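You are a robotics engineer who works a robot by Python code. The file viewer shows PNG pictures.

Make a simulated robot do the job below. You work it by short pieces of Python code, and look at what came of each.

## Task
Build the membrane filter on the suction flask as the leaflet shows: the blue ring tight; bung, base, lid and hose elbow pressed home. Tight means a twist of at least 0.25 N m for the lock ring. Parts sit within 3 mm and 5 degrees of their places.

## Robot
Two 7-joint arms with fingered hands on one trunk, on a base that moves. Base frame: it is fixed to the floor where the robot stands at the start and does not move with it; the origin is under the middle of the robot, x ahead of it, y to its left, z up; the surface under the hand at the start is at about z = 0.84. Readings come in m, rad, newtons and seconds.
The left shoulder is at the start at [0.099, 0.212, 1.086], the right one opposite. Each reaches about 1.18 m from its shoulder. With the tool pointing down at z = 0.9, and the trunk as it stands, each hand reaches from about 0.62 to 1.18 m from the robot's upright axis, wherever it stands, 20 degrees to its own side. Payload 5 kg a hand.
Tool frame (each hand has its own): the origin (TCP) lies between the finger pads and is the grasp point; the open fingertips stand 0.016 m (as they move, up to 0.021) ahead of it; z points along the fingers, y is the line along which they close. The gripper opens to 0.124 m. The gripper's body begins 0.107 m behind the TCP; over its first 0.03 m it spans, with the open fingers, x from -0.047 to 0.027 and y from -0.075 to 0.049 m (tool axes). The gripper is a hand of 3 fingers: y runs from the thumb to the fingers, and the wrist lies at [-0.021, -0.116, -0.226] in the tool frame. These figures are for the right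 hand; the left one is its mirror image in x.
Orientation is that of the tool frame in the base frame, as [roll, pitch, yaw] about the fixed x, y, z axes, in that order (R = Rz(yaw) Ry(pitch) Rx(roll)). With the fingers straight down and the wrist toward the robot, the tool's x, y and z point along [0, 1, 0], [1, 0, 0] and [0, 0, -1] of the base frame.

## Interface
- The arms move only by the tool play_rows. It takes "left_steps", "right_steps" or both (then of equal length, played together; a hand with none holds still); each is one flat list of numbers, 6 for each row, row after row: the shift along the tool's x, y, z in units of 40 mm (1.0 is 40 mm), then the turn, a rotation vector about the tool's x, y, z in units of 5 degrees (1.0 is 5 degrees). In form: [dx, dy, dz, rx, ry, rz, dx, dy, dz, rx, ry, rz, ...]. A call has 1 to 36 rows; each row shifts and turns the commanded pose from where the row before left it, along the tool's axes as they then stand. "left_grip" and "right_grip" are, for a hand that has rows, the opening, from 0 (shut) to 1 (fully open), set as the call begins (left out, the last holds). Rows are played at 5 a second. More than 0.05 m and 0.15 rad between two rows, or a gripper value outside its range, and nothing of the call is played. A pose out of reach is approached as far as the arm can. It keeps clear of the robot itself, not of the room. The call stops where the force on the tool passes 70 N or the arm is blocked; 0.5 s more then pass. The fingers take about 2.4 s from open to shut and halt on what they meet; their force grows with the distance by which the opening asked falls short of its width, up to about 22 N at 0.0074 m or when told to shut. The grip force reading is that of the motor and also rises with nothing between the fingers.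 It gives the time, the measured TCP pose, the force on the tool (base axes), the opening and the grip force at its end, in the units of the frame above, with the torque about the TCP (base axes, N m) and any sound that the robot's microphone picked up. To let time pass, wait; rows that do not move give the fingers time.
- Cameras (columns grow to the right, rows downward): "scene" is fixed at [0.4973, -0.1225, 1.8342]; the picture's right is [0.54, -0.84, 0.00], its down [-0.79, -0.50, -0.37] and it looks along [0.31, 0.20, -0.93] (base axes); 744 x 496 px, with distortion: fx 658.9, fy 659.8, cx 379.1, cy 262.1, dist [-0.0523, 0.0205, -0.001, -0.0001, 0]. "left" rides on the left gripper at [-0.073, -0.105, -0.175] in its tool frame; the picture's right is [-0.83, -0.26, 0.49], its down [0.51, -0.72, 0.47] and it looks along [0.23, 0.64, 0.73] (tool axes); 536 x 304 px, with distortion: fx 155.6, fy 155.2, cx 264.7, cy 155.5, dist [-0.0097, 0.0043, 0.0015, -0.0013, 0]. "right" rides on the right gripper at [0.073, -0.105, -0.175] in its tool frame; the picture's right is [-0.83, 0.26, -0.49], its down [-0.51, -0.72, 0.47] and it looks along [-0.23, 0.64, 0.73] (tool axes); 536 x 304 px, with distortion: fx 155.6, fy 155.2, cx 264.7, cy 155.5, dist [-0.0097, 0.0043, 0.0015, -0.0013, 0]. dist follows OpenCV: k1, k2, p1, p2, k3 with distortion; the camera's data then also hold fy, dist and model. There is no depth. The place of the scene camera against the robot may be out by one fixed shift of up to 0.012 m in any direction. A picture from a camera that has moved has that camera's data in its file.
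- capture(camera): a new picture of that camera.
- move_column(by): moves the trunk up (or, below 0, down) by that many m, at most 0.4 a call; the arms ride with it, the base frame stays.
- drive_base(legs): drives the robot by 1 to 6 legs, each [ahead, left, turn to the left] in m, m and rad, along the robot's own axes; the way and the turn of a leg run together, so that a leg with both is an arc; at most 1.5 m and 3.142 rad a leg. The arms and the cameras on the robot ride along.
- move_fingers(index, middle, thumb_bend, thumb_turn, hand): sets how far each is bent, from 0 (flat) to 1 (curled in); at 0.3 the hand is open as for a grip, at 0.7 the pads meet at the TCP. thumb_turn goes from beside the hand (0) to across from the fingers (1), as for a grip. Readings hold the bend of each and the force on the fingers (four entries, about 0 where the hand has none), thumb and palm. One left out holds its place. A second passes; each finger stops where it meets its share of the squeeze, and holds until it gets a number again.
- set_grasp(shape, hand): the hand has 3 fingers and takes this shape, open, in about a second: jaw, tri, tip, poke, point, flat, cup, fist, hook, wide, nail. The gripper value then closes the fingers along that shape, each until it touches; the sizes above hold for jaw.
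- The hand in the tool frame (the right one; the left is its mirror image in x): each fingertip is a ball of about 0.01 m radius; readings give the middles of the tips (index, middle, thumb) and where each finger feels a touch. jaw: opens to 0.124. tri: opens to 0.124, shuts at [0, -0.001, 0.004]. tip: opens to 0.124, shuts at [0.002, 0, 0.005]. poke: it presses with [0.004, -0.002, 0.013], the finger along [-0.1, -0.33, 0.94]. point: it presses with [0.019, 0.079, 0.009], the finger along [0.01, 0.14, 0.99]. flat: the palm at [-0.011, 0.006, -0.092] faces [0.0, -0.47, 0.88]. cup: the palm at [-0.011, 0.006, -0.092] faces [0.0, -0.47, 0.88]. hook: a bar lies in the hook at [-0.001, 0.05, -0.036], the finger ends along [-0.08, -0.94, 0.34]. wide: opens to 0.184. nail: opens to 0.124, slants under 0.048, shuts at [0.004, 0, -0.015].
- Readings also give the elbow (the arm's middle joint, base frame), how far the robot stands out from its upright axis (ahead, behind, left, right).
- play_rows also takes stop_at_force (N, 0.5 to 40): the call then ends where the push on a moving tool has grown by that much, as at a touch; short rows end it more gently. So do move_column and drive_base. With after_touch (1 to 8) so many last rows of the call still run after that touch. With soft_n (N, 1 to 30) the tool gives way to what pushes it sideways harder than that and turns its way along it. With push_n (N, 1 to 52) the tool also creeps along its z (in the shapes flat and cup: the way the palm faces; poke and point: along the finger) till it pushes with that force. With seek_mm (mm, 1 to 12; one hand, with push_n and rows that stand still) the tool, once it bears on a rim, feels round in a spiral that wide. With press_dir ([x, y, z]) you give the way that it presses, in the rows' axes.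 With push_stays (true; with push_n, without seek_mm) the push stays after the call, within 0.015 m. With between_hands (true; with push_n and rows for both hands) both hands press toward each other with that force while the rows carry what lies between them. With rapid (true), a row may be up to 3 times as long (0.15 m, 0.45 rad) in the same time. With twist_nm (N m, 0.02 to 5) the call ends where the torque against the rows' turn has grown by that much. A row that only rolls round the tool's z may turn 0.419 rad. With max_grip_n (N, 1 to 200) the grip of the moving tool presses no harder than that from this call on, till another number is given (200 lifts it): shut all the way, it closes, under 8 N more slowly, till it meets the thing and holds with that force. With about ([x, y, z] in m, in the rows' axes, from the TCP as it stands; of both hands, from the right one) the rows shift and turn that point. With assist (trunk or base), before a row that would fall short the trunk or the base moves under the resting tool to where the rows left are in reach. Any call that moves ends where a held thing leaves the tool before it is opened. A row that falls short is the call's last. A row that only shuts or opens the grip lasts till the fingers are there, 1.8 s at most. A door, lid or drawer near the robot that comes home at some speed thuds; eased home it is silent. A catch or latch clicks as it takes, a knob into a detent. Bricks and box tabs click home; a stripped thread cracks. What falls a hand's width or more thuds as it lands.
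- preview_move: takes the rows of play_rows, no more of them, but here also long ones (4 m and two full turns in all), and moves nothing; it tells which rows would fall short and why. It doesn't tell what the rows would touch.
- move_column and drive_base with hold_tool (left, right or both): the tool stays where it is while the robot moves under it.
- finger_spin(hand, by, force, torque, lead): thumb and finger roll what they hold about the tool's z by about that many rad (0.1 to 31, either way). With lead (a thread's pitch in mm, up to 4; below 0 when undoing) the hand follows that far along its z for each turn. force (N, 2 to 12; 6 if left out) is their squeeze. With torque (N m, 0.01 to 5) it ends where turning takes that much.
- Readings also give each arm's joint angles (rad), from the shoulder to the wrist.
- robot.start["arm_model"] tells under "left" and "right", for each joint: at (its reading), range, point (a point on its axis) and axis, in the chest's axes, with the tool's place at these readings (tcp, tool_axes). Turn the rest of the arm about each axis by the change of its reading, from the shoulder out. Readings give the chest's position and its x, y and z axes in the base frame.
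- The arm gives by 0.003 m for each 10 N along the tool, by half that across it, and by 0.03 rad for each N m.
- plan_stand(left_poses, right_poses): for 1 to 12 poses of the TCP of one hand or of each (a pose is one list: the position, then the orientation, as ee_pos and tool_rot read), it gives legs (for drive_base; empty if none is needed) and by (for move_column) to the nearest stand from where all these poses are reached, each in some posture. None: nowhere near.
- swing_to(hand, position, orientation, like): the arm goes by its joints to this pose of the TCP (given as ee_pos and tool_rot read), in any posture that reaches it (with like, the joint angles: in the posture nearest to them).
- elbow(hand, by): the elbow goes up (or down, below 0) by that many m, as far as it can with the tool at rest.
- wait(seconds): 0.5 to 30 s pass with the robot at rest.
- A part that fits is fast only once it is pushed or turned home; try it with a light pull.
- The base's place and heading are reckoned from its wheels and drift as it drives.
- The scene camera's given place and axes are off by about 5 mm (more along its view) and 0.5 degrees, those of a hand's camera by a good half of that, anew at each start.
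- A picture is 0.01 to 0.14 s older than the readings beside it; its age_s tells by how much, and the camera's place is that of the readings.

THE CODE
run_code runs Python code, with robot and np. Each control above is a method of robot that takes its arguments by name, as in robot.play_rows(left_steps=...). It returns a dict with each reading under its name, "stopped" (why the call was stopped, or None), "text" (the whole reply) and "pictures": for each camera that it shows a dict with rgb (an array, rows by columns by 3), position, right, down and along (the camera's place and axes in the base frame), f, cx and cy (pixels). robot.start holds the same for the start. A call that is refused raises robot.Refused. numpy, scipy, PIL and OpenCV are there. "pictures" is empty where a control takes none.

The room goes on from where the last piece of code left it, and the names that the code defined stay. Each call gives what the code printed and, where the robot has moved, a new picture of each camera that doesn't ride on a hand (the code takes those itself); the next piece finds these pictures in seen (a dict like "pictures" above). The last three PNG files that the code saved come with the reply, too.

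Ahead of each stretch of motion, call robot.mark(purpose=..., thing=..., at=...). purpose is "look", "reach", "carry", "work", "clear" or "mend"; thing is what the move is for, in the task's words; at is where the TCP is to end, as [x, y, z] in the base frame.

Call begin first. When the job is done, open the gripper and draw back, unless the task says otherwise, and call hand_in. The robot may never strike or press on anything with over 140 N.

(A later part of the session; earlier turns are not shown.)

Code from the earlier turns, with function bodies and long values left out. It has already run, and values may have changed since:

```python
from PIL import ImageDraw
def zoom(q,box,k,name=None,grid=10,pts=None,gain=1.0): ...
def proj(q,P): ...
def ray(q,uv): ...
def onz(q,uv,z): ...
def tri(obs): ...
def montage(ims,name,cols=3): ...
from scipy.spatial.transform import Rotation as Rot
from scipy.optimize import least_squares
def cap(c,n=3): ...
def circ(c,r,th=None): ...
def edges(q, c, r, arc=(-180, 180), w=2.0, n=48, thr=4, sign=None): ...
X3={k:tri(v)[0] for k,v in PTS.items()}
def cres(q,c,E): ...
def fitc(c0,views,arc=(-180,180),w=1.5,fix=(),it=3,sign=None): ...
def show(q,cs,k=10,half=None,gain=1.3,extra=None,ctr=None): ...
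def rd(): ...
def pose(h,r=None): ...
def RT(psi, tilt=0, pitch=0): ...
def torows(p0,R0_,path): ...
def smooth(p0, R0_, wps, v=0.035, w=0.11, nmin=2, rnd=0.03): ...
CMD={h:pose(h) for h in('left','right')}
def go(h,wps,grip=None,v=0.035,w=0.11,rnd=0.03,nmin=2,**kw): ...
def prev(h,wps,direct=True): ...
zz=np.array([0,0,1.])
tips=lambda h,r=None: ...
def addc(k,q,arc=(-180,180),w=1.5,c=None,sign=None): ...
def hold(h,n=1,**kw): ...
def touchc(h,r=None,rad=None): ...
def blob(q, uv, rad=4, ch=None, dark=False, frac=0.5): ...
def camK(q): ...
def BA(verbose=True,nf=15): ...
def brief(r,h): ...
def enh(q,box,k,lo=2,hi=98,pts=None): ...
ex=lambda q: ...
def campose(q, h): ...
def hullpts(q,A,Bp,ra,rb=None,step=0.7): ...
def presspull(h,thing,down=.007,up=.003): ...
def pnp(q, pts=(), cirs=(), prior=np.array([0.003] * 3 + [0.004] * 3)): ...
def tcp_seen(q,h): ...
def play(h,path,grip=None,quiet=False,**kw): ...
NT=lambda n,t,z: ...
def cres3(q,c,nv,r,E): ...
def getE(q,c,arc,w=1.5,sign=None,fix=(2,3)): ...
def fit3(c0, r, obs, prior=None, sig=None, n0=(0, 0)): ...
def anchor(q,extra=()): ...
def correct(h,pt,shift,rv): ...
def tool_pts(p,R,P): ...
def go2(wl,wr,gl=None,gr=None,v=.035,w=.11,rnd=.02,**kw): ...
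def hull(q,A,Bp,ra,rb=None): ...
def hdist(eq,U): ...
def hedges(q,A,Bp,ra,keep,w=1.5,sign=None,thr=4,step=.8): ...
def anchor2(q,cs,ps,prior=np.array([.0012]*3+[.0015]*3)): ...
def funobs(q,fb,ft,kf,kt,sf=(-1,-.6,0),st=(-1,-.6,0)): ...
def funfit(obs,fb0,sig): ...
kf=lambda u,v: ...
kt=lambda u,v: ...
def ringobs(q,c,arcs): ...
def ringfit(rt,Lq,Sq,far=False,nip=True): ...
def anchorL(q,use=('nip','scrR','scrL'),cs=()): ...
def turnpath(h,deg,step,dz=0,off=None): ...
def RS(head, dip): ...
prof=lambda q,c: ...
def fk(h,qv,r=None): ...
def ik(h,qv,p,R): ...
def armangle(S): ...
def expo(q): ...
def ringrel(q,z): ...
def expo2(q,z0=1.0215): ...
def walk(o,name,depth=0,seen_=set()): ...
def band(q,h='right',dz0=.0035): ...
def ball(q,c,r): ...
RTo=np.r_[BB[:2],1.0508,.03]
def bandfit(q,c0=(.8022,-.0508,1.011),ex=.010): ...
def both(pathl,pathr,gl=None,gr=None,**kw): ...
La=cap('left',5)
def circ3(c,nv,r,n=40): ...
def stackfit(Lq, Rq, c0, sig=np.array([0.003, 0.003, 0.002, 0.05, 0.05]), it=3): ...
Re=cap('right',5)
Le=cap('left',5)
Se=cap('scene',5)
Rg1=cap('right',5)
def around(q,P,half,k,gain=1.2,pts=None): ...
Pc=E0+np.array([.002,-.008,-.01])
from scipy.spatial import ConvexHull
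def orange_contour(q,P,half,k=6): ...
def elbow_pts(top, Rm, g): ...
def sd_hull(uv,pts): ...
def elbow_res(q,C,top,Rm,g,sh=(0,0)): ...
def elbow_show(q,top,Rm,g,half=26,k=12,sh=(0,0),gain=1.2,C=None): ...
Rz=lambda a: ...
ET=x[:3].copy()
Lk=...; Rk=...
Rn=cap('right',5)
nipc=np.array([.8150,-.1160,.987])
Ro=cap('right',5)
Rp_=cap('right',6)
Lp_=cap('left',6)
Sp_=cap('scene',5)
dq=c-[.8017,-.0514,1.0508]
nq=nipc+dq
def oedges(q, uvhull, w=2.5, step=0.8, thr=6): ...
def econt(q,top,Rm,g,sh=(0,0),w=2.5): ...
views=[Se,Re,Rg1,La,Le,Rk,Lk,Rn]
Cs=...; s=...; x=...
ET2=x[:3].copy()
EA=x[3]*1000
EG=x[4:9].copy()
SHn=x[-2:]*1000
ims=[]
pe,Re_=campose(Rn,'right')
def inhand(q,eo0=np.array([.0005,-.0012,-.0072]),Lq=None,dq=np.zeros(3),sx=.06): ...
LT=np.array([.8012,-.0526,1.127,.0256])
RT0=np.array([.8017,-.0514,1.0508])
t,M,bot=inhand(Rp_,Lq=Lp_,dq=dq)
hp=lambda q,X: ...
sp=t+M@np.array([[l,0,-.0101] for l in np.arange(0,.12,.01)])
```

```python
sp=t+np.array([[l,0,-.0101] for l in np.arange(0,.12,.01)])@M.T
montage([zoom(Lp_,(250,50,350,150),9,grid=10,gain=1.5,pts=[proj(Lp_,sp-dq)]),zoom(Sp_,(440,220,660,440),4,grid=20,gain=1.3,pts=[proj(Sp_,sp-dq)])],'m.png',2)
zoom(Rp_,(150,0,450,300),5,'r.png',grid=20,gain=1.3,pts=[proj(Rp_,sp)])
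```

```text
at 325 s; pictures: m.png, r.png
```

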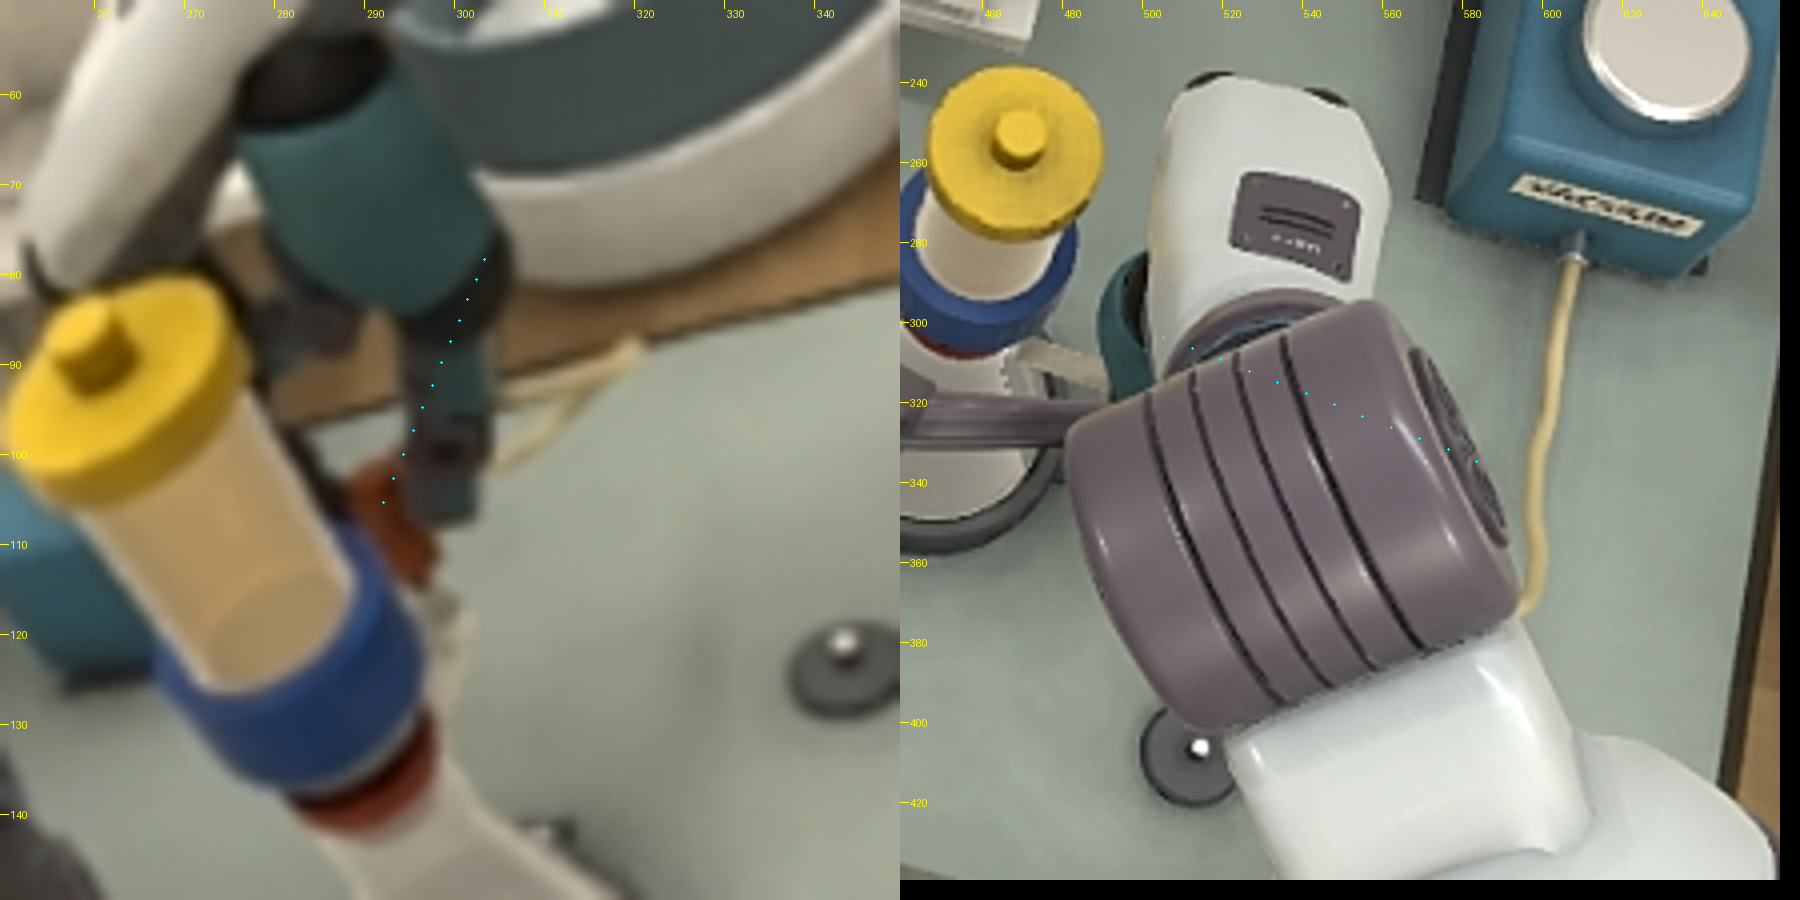

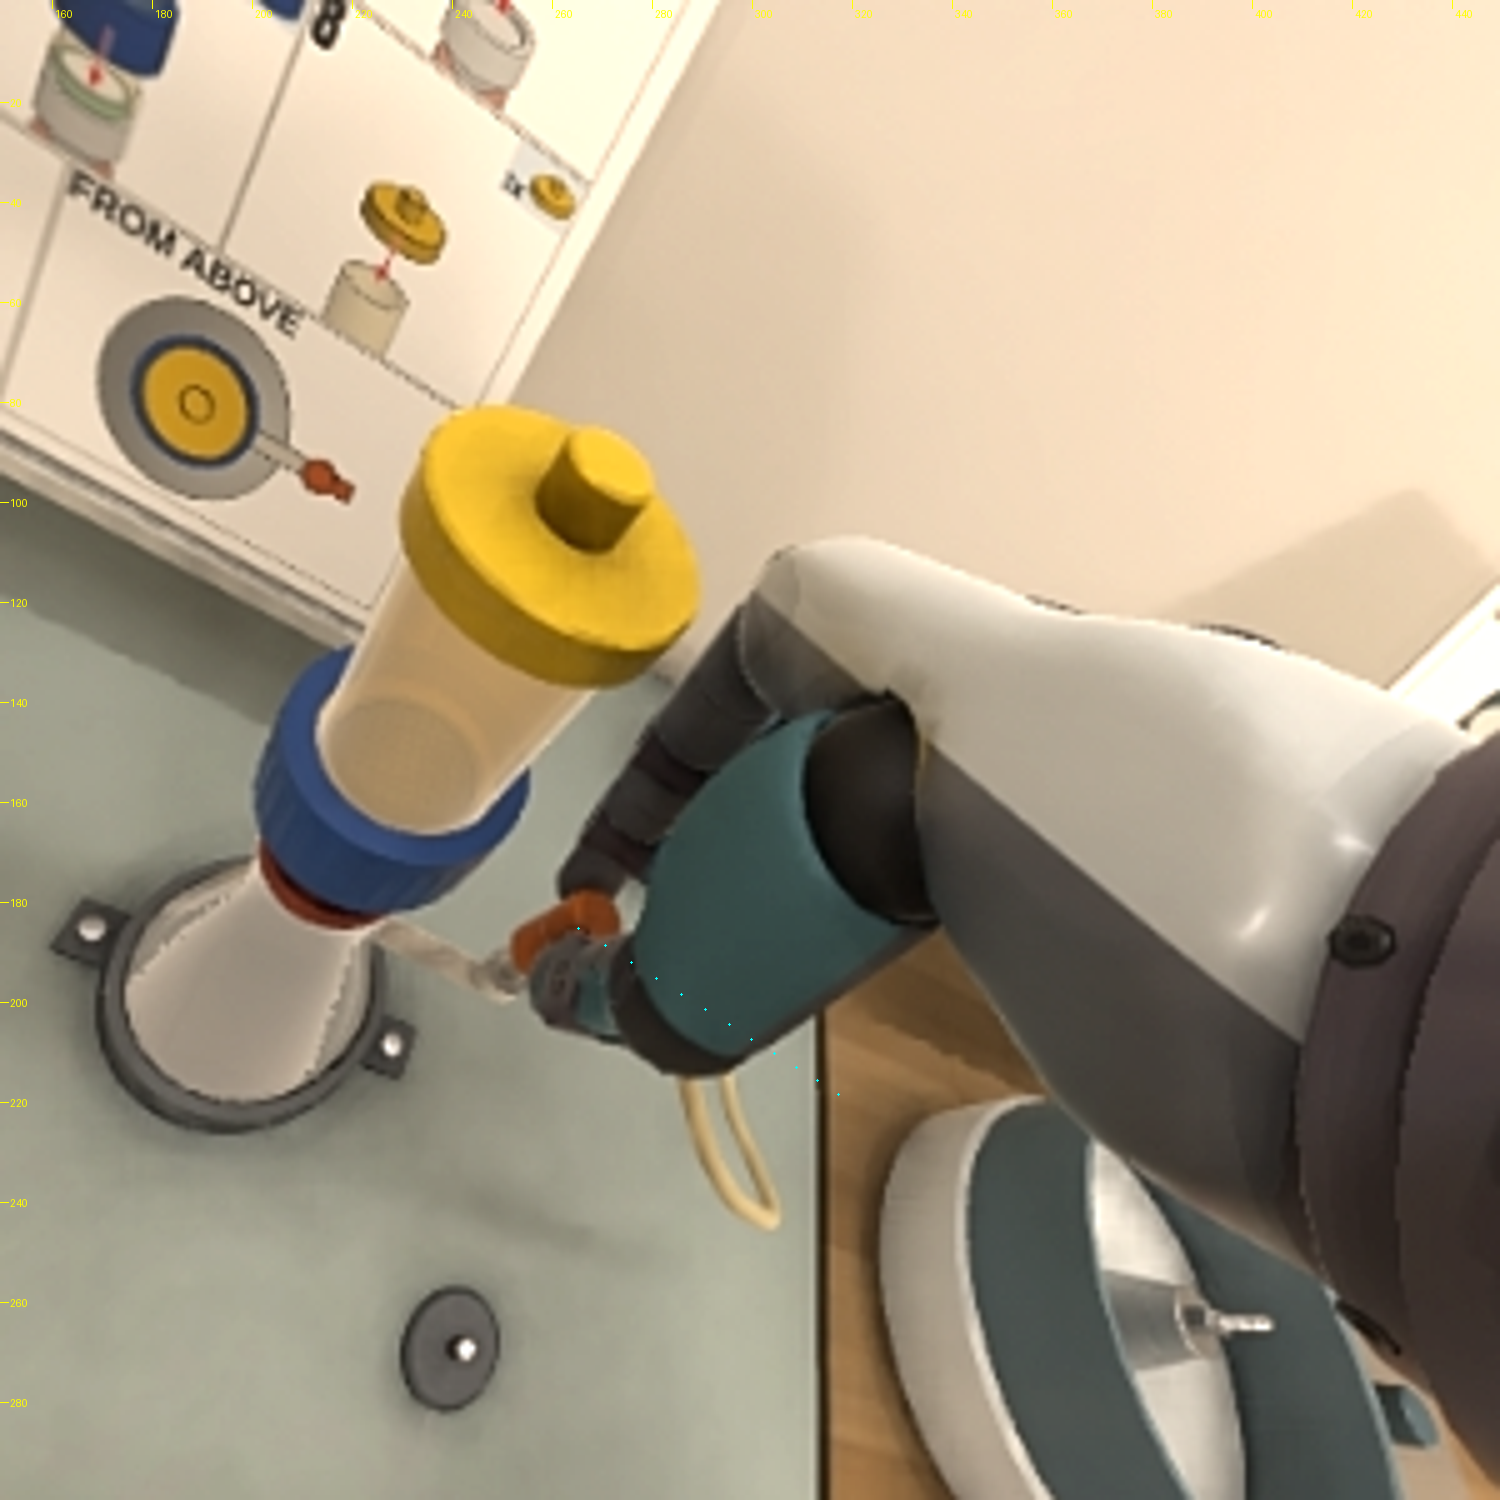

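```python
p,R=CMD['right'];pe,Re_=campose(Rp_,'right')
bot_cmd=p+R@(Re_.T@(bot-pe))
p1,R1=correct('right',bot_cmd,np.array([.0018,-.0013,-.0055]),np.array([-.05,-.015,0]))
r=go('right',[(p1,R1)],v=.004,w=.02,stop_at_force=4)
Rr_=cap('right',6);Lr_=cap('left',6)
def locate(Rq,Lq):
    Rq['d']=np.zeros(6);Lq['d']=np.zeros(6)
    q=Rq;c=np.array([.8017,-.0514,1.0508])
    spec=[(0,.0221,(-75,75),(-1,-.7,.5)),(-.0298,.03,(-50,50),(1,.7,-.5))]
    for w in (3,2):
        Es=[edges(q,c+dz*zz,r_,a,w,sign=s,n=72) for dz,r_,a,s in spec]
        f=lambda x:np.concatenate([cres(q,np.r_[x+dz*zz,r_],E)/.25 for (dz,r_,a,s),E in zip(spec,Es) if len(E)]+[(x-[.8017,-.0514,1.0508])/[.003,.003,.0015]])
        s=least_squares(f,c,loss='soft_l1',x_scale=.001);c=s.x
    dq=c-[.8017,-.0514,1.0508];print('dq',dq,np.sqrt(np.mean(s.fun**2)))
    for it in range(2):
        cs=[(np.r_[LT[:2],1.1145,.0256],edges(Lq,[*LT[:2],1.1145],.0256,(-85,85),w=2.5,sign=(0,.2,1))),(LT,edges(Lq,LT[:3],.0256,(130,260),w=2.5,sign=(-1,-1,.3))),
            (np.r_[RT0,.0221],edges(Lq,RT0,.0221,(-80,80),w=2.5,sign=(-1,-.7,.5))),(np.r_[RT0[:2],1.021,.03],edges(Lq,[*RT0[:2],1.021],.03,(-80,80),w=2.5,sign=(1,.7,-.5)))]
        pnp(Lq,[],cs,prior=np.array([.002]*3+[.002]*3))
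    t,M,bot=inhand(Rq);nq=nipc+dq;print('axis',M[:,2],'nipple-bottom',nq-bot)
    montage([around(Rq,bot,15,26,1.5,pts=[hp(Rq,elbow_pts(t,M,EG)[0]),proj(Rq,circ(nq-.0145*zz,.0085)),proj(Rq,circ(nq-.0145*zz,.004))]),
         around(Lq,nipc+.008*zz,15,26,1.8,pts=[hp(Lq,elbow_pts(t-dq,M,EG)[0]),proj(Lq,circ(nipc-.0145*zz,.0085)),proj(Lq,circ(nipc-.0145*zz,.004))])],'m.png',2)
    return t,M,bot,nq
t,M,bot,nq=locate(Rr_,Lr_)
```

```text
right t 329.1 | p [ 0.8172 -0.1187  1.0163] rpy [179.3   3.2 101.1] F [0.0, -1.0, -0.8] T [0.04, 0.03, -0.01] w 0.0128 gf 20.2
   tips [[0.0027, 0.0133, 0.0052], [-0.0133, -0.0035, -0.0717], [-0.0003, -0.0186, 0.0034]] ff [17.1, 0.0, 0.0, 0.1, 17.4, 0.0] touch [[0.0018, 0.0082, 0.0042], None, [0.0013, -0.0104, 0.0034]]
   NOTE ["right joints allow a turn about the tool's z of: [5.061, -0.524]"]
dq [-0.003  -0.0011  0.006 ] 2.771163462318644
[ 0.0012  0.0003 -0.0001] [-3.7  9.2] bottom in tool [ 0.005  -0.0022  0.0245] [0.9 0.8] rms 0.5
axis [ 0.0734 -0.0942  0.9928] nipple-bottom [-0.0025 -0.0022  0.0023]
at 329 s; pictures: scene, m.png
```

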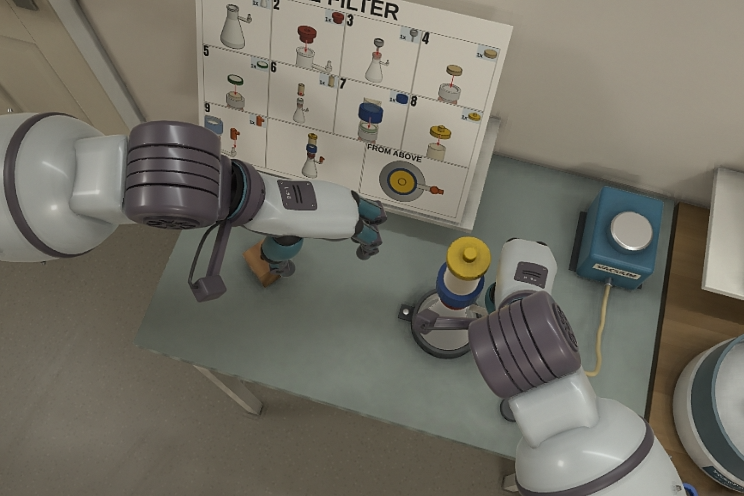

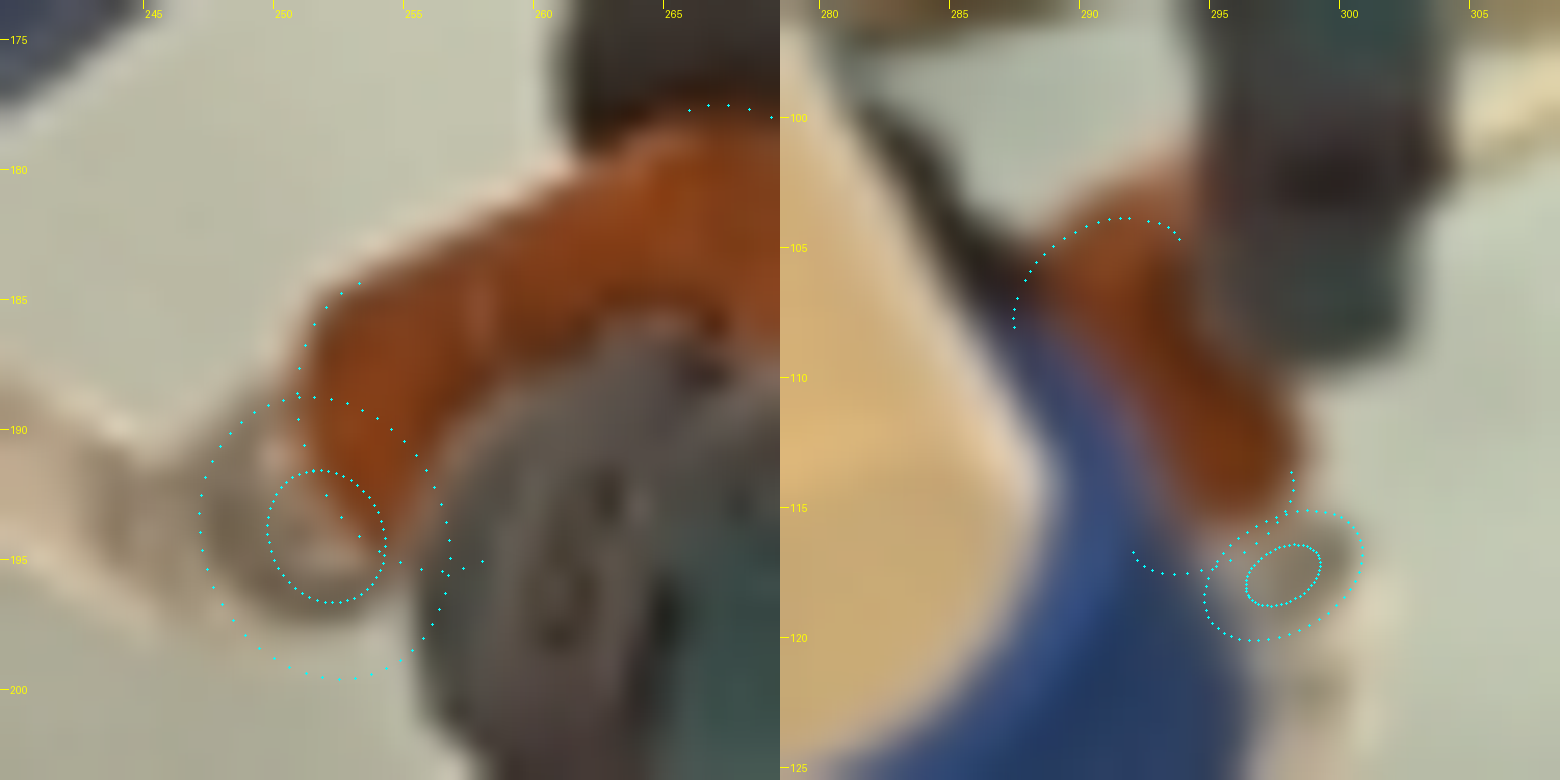

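```python
import time
def anchorR(q):
    q['d']=np.zeros(6)
    for w in (5,2.5,2):
        cs=[(np.r_[LT[:2],1.1148,.0256],edges(q,[*LT[:2],1.1148],.0256,(-70,70),w=w*1.5,sign=(0,.2,1))),(LT,edges(q,LT[:3],.0256,(110,230),w=w*1.5,sign=(0,.2,1))),
            (np.r_[RT0,.0221],edges(q,RT0,.0221,(-75,75),w=w,sign=(-1,-.7,.5))),(np.r_[RT0[:2],1.021,.03],edges(q,[*RT0[:2],1.021],.03,(-45,45),w=w,sign=(1,.3,-1)))]
        P=[(X3[k],blob(q,proj(q,X3[k])[0],3.5)) for k in ('scrL','scrR')]
        d,e=pnp(q,P,cs,prior=np.array([.002]*3+[.002]*3))
    return d,e,[(len(E),round(float(cres(q,c_,E).mean()),2),round(float(cres(q,c_,E).std()),2)) for c_,E in cs]
ims=[]
for q in (Rp_,Rr_):
    t0=time.time();print(anchorR(q),time.time()-t0)
    ims.append(around(q,nipc-.0145*zz,12,32,1.5,pts=[proj(q,circ(nipc-.0145*zz,.0085)),proj(q,circ(nipc-.0145*zz,.004))]))
    ims.append(show(q,[LT,np.r_[LT[:2],1.1148,.0256],np.r_[RT0,.0221],np.r_[RT0[:2],1.021,.03]],k=6,half=64))
montage(ims,'m.png',2)
```

```text
(array([-0.    ,  0.0013, -0.0005, -0.0087, -0.0003, -0.0026]), array([-0.3,  0.5,  0.4,  1.3]), [(18, -0.16, 0.15), (16, 0.15, 1.16), (20, 0.02, 0.21), (12, 0.33, 0.66)]) 1.0353724956512451
(array([-0.001 ,  0.0019, -0.0011, -0.0113, -0.0021, -0.0017]), array([ 0.3,  1.4, -0.2,  2.3]), [(18, -0.16, 0.23), (12, -0.3, 0.6), (20, 0.03, 0.2), (12, 0.49, 0.9)]) 0.9543461799621582
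at 329 s; pictures: m.png
```

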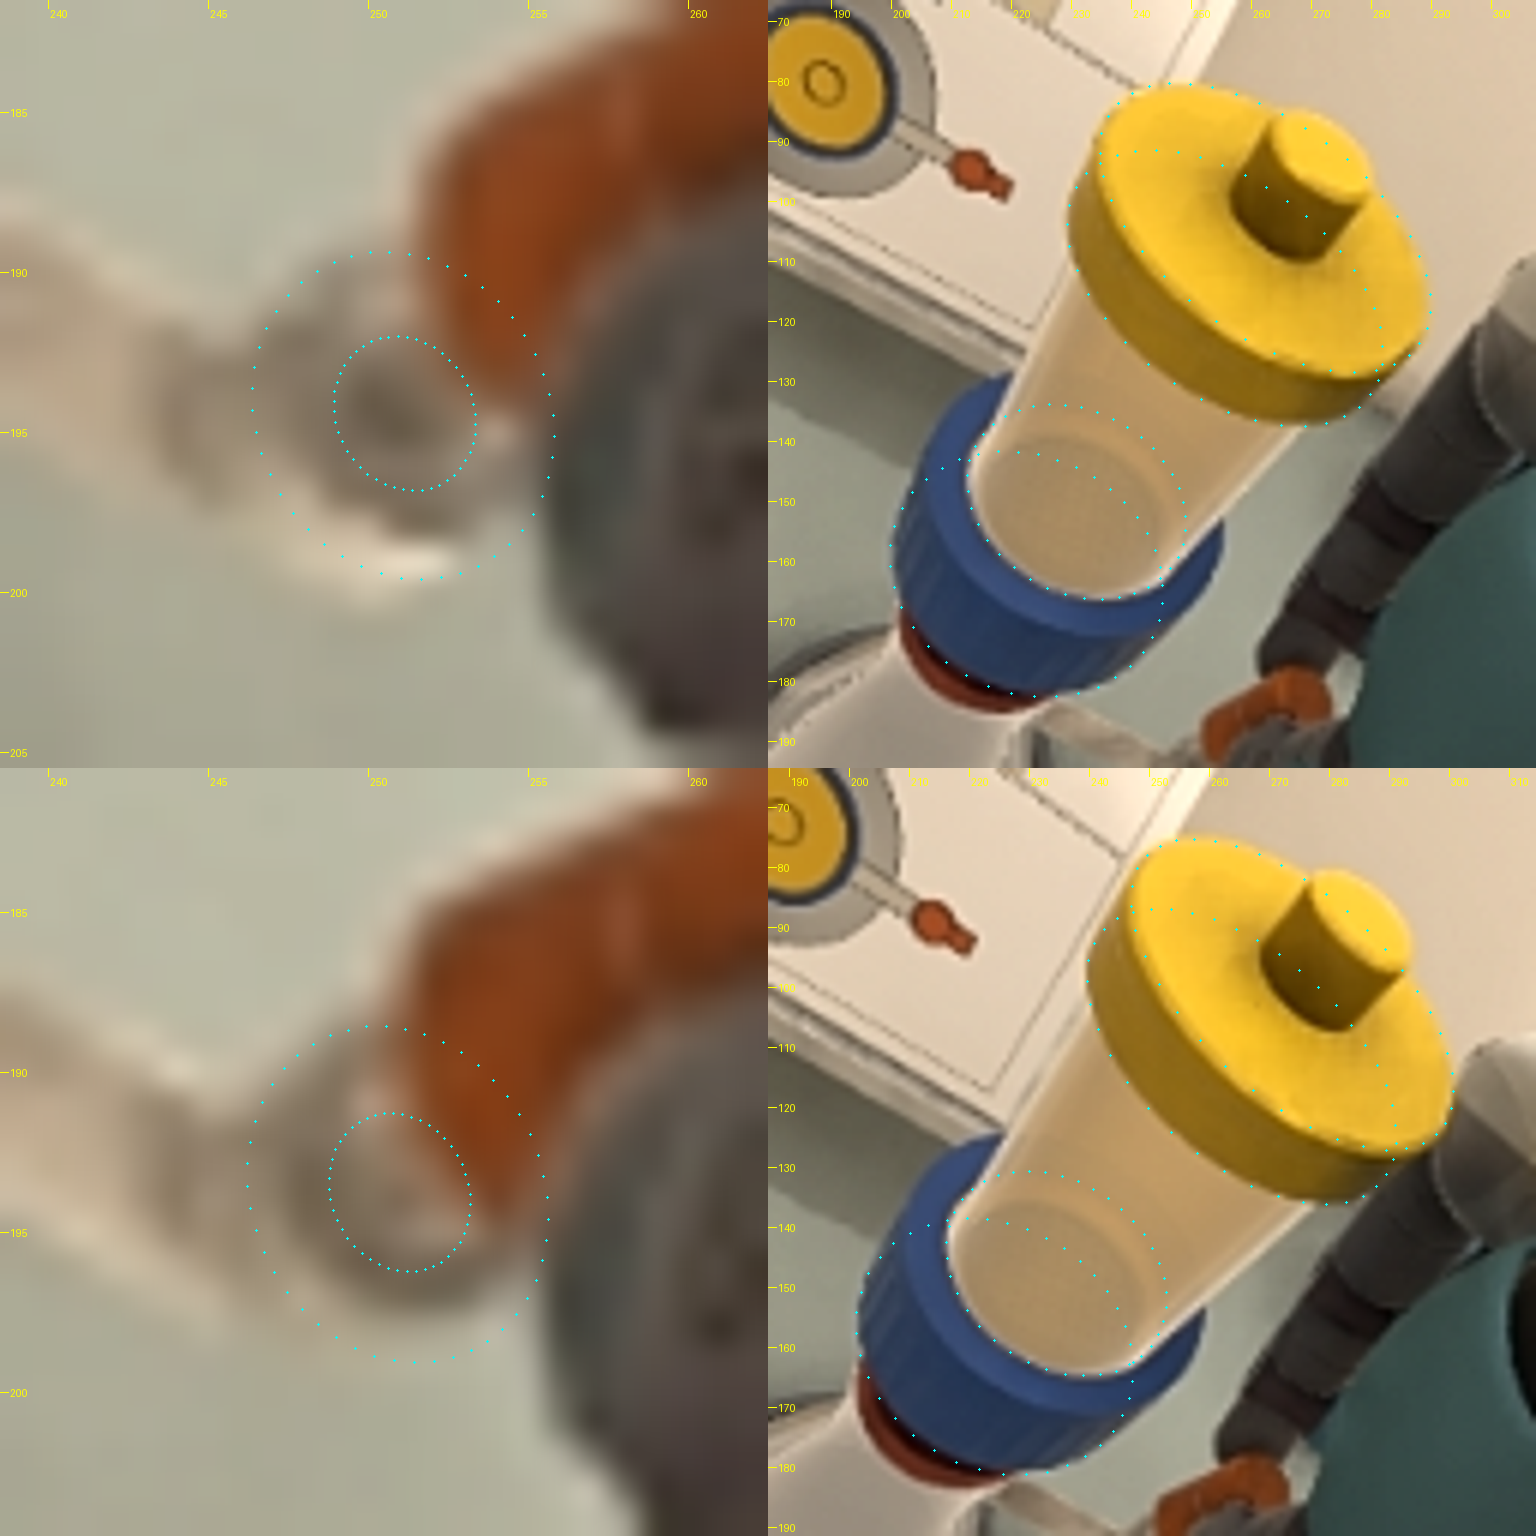

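```python
for q,Lq,uv in ((Rp_,Lp_,(250.9,193.5)),(Rr_,Lr_,(251.4,193.0))):
    q['d']=np.zeros(6);pe,Re_=campose(q,'right')
    cc=onz(q,uv,.9724);dq=cc+.0146*zz-nipc
    t,M,bot=inhand(q);print('TCP',pe,'collar',cc,'mouth',bot,'nipple-mouth',cc+.0146*zz-bot,'in tool',Re_.T@(cc+.0146*zz-bot))
    t,M,bot=inhand(q,Lq=Lq,dq=dq);print('   with left: nipple-mouth',cc+.0146*zz-bot,M[:,2])
print(CMD['right'][0],pose('right')[0])
montage([around(Rr_,bot,15,26,1.5,pts=[hp(Rr_,elbow_pts(t,M,EG)[0]),proj(Rr_,circ(cc,.0085)),proj(Rr_,circ(cc,.004))]),
         around(Lr_,nipc+.008*zz,15,26,1.8,pts=[hp(Lr_,X) for X in elbow_pts(t-dq,M,EG)]+[proj(Lr_,circ(nipc-.0145*zz,.0085)),proj(Lr_,circ(nipc-.0145*zz,.004))])],'m.png',2)
```

```text
[ 0.0009  0.0006 -0.0002] [-2.2  5.5] bottom in tool [ 0.0035 -0.0014  0.0246] [0.9 0.7] rms 0.36
TCP [ 0.8149 -0.1181  1.0209] collar [ 0.8153 -0.1155  0.9724] mouth [ 0.813  -0.1149  0.9963] nipple-mouth [ 0.0023 -0.0006 -0.0093] in tool [-0.001   0.0021  0.0093]
[0.0007 0.001  0.0004] [-2.2  5.7] bottom in tool [ 0.0033 -0.001   0.0252] [0.9 0.7] rms 0.44
   with left: nipple-mouth [ 0.0019 -0.0005 -0.0087] [ 0.0478 -0.0911  0.9947]
[ 0.0012  0.0003 -0.0001] [-3.7  9.2] bottom in tool [ 0.005  -0.0022  0.0245] [0.9 0.8] rms 0.5
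TCP [ 0.8171 -0.1182  1.0155] collar [ 0.8163 -0.1169  0.9724] mouth [ 0.8145 -0.115   0.9907] nipple-mouth [ 0.0018 -0.002  -0.0037] in tool [-0.0021  0.0013  0.0038]
[0.0008 0.0009 0.0008] [-3.7  9.5] bottom in tool [ 0.0048 -0.0016  0.0254] [1.  0.8] rms 0.63
   with left: nipple-mouth [ 0.0011 -0.0018 -0.0029] [ 0.0732 -0.0998  0.9923]
[ 0.8178 -0.117   1.0154] [ 0.8172 -0.1187  1.0163]
at 329 s; pictures: m.png
```

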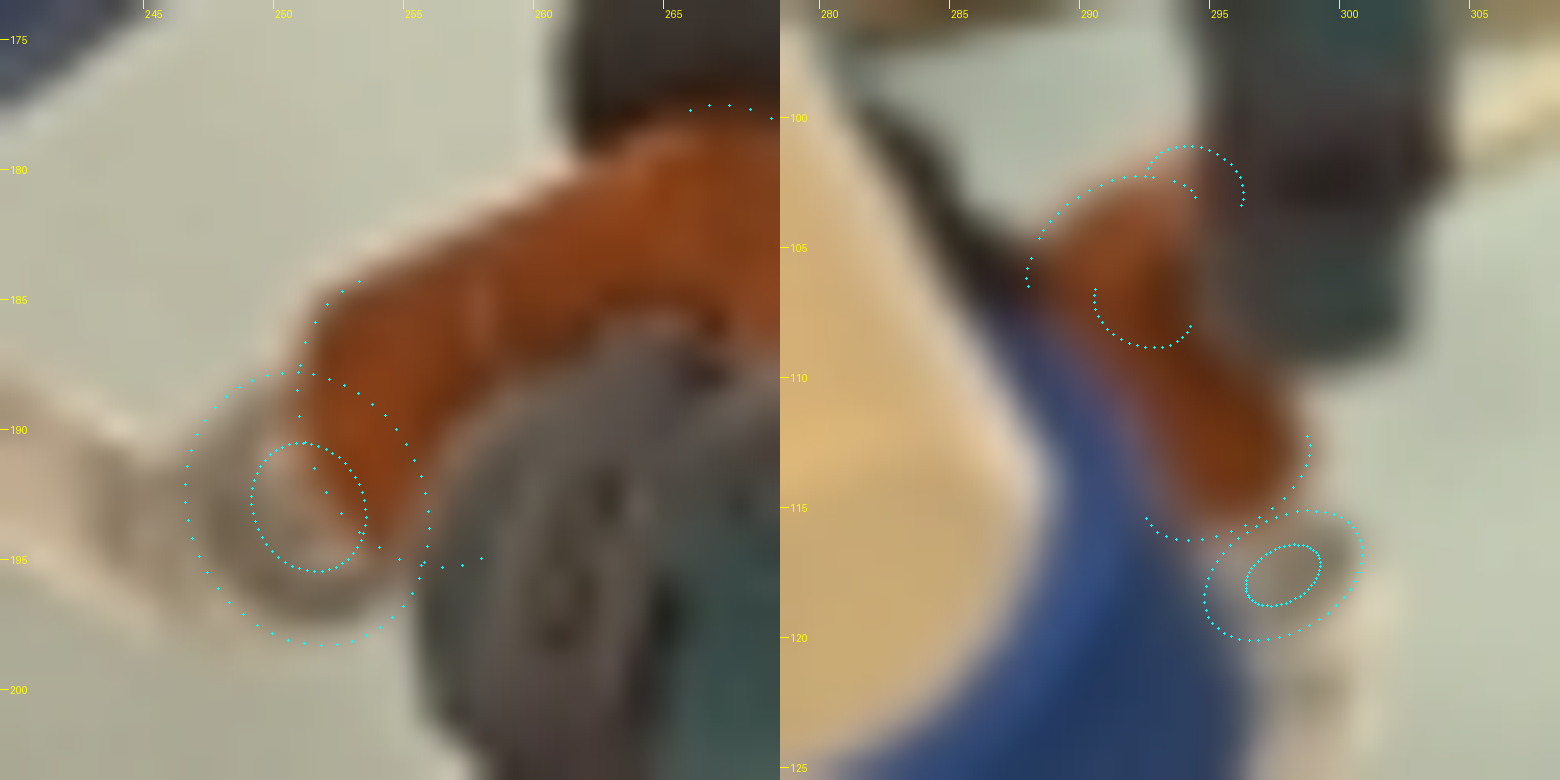

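```python
pe,Re_=campose(Rr_,'right');Rr_['d']=np.zeros(6)
nip_tool=Re_.T@(onz(Rr_,(251.4,193.0),.9724)+.0146*zz+np.array([-.0003,0,.0003])-pe)
p,R=CMD['right'];nip_cmd=p+R@nip_tool
robot.mark(purpose='carry',thing='hose elbow',at=(p-.018*zz).tolist())
q=cap('right',2);q['d']=np.zeros(6);t0=time.time()
t,M,bot=inhand(q);pe,Re_=campose(q,'right')
mouth=Re_.T@(bot-pe)+np.array([.0001,0,.0003])
lead=(time.time()-t0)+1.2
mouth=mouth+lead*np.array([.00033,-.00013,0])
pinch=np.array([.0017,-.0009,.0038])
R1=Rot.from_rotvec(np.radians(1.5)*(-R[:,1])+np.radians(1.5)*np.cross(R[:,1],zz)/np.linalg.norm(np.cross(R[:,1],zz))).as_matrix()@R
if (R1@[0,0,-1])@R[:,0]<(R@[0,0,-1])@R[:,0]:
    R1=Rot.from_rotvec(np.radians(1.5)*(R[:,1])+np.radians(1.5)*np.cross(R[:,1],zz)/np.linalg.norm(np.cross(R[:,1],zz))).as_matrix()@R
print('up axis',R@[0,0,-1],R1@[0,0,-1],'lead',lead)
pA=nip_cmd-R1@mouth                       # mouth at the nipple's top
pB=nip_cmd-R1@pinch;pB[2]=pA[2]-.0146     # seated, pinch over the nipple
print(p,pA,pB)
Rh_=Rot.from_matrix([R,R1]);mid=Rot.from_rotvec(Rot.from_matrix(R1@R.T).as_rotvec()*.6).as_matrix()@R
path=[(p+(pA+.0028*zz-p)*.6,mid),(pA+.0025*zz,R1),(pA+.001*zz,R1),(pA-.0005*zz,R1),(pA-.002*zz,R1),(pA-.0033*zz,R1)]
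n=14
for i in range(1,n+1):
    z=-.0033-(.0146+.0015-.0033)*i/n;k=min(1,i/(n-3))
    path.append((np.r_[pA[:2]+(pB[:2]-pA[:2])*k,pA[2]+z],R1))
r=play('right',path,stop_at_force=3.5);print(r['stopped'],'depth',pA[2]-r['right_ee_pos'][2])
Rs_=cap('right',3);Ls_=cap('left',3)
montage([zoom(Rs_,(235,165,285,215),14,grid=5,gain=1.4),zoom(Ls_,(278,90,318,130),17,grid=5,gain=1.7)],'m.png',2)
```

```text
[ 0.0012  0.0003 -0.0001] [-4.   9.4] bottom in tool [ 0.0052 -0.0024  0.0245] [0.9 0.7] rms 0.44
up axis [-0.015   0.05    0.9986] [-0.0458  0.0704  0.9965] lead 1.437600326538086
[ 0.8178 -0.117   1.0154] [ 0.819  -0.119   1.0125] [ 0.8175 -0.1169  0.9979]
right t 333.2 | p [ 0.8168 -0.1184  1.0049] rpy [178.1   4.4 101. ] F [0.2, 0.1, 0.6] T [-0.01, 0.01, 0.0] w 0.0122 gf 20.1
   tips [[0.0029, 0.012, 0.0048], [-0.0125, -0.0034, -0.071], [0.0007, -0.0161, 0.0036]] ff [18.7, 0.0, 0.0, 0.1, 18.6, 0.0] touch [[0.0025, 0.0072, 0.0049], None, [0.0019, -0.0099, 0.0041]]
   NOTE ["right joints allow a turn about the tool's z of: [5.061, -0.524]", "stopped in row 15 (right hand): the force on the tool changed by as much as was asked; the commanded pose now lies on the row's line, as far along as the tool got"]
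stopped in row 15 (right hand): the force on the tool changed by as much as was asked; the commanded pose now lies on the row's line, as far along as the tool got depth 0.007624317929409319
at 333 s; pictures: scene, m.png
```

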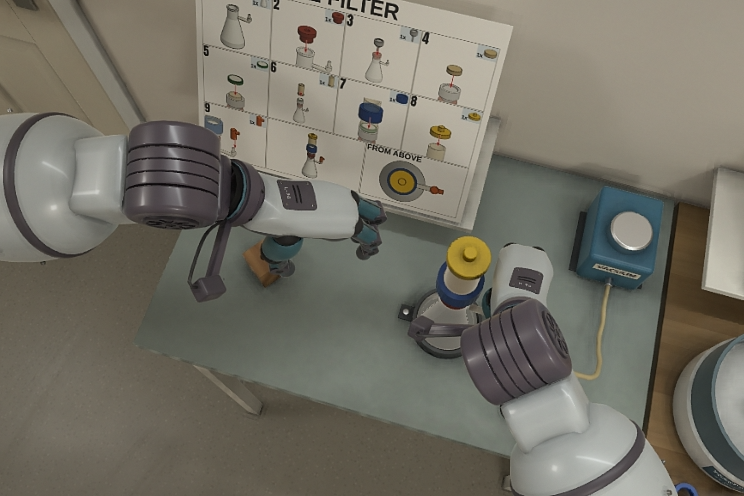

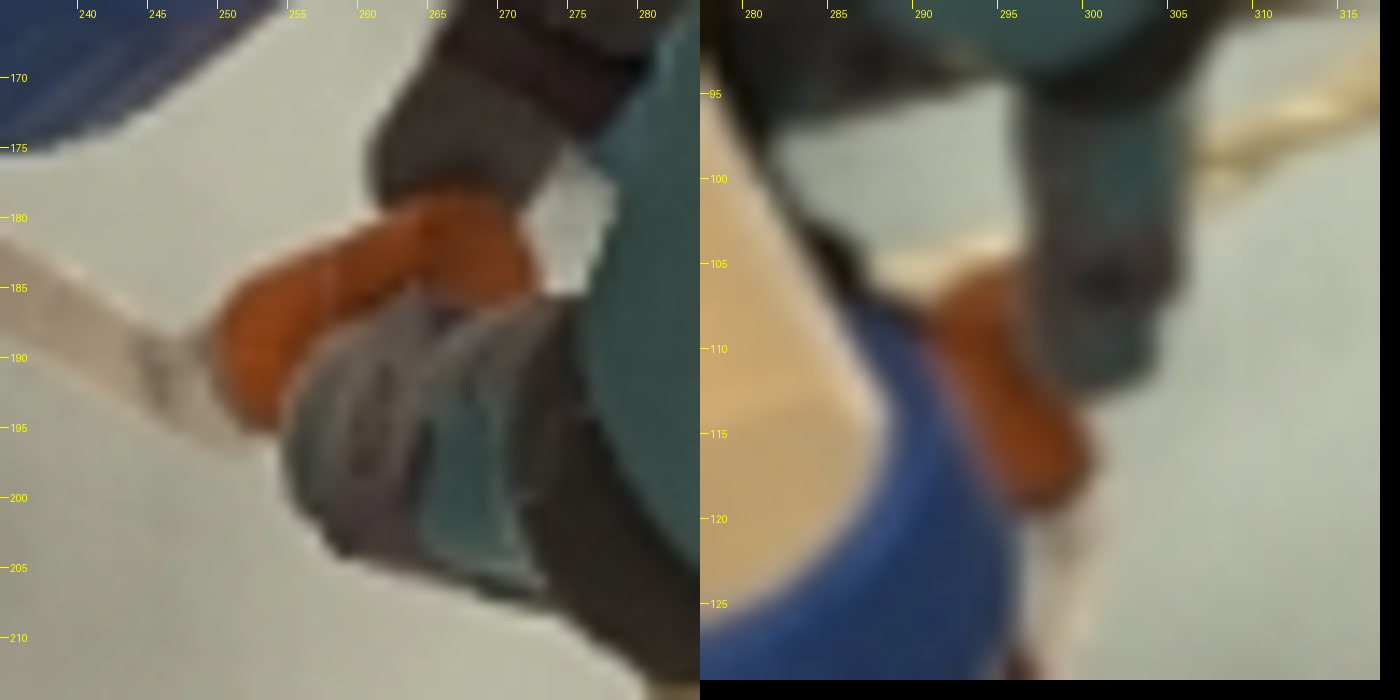

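```python
Rs_['d']=np.zeros(6);Ls_['d']=np.zeros(6);Ss_=cap('scene',4);Ss_['d']=np.zeros(6)
pe,Re_=campose(Rs_,'right');t,M,bot=inhand(Rs_,eo0=np.array([.001,-.0012,-.0065]));print('TCP',pe,'mouth',bot,'axis',M[:,2])
print(fitc(LT,[(Ss_,(70,290))],fix=(2,3),w=2)[::2],fitc(RTo,[(Ss_,(-120,20))],fix=(2,3),w=2)[::2])
Lq=Ls_
for it in range(2):
    cs=[(np.r_[LT[:2],1.1145,.0256],edges(Lq,[*LT[:2],1.1145],.0256,(-85,85),w=2.5,sign=(0,.2,1))),(LT,edges(Lq,LT[:3],.0256,(130,260),w=2.5,sign=(-1,-1,.3))),
        (np.r_[RT0,.0221],edges(Lq,RT0,.0221,(-80,80),w=2.5,sign=(-1,-.7,.5))),(np.r_[RT0[:2],1.021,.03],edges(Lq,[*RT0[:2],1.021],.03,(-80,80),w=2.5,sign=(1,.7,-.5)))]
    pnp(Lq,[],cs,prior=np.array([.002]*3+[.002]*3))
ims=[around(Rs_,bot,15,22,1.5,pts=[hp(Rs_,elbow_pts(t,M,EG)[0]),proj(Rs_,circ(nipc-.0146*zz,.0085))]),
     around(Ls_,nipc+.002*zz,15,22,1.8,pts=[hp(Ls_,elbow_pts(t,M,EG)[0]),proj(Ls_,circ(nipc-.0146*zz,.0085))]),zoom(Ss_,(440,225,540,325),6,grid=10,gain=1.2)]
montage(ims,'m.png',3)
zoom(Rs_,(200,40,400,240),6,'r.png',grid=20,gain=1.3)
```

```text
[0.0009 0.0002 0.    ] [-3.3 11. ] bottom in tool [ 0.0059 -0.0022  0.0253] [0.9 0.8] rms 0.39
TCP [ 0.8175 -0.1198  1.0051] mouth [ 0.8154 -0.1163  0.9793] axis [ 0.0464 -0.105   0.9934]
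(array([ 0.8019, -0.0521,  1.127 ,  0.0256]), [0.27]) (array([ 0.8025, -0.0514,  1.0508,  0.03  ]), [0.29])
at 334 s; pictures: m.png, r.png
```

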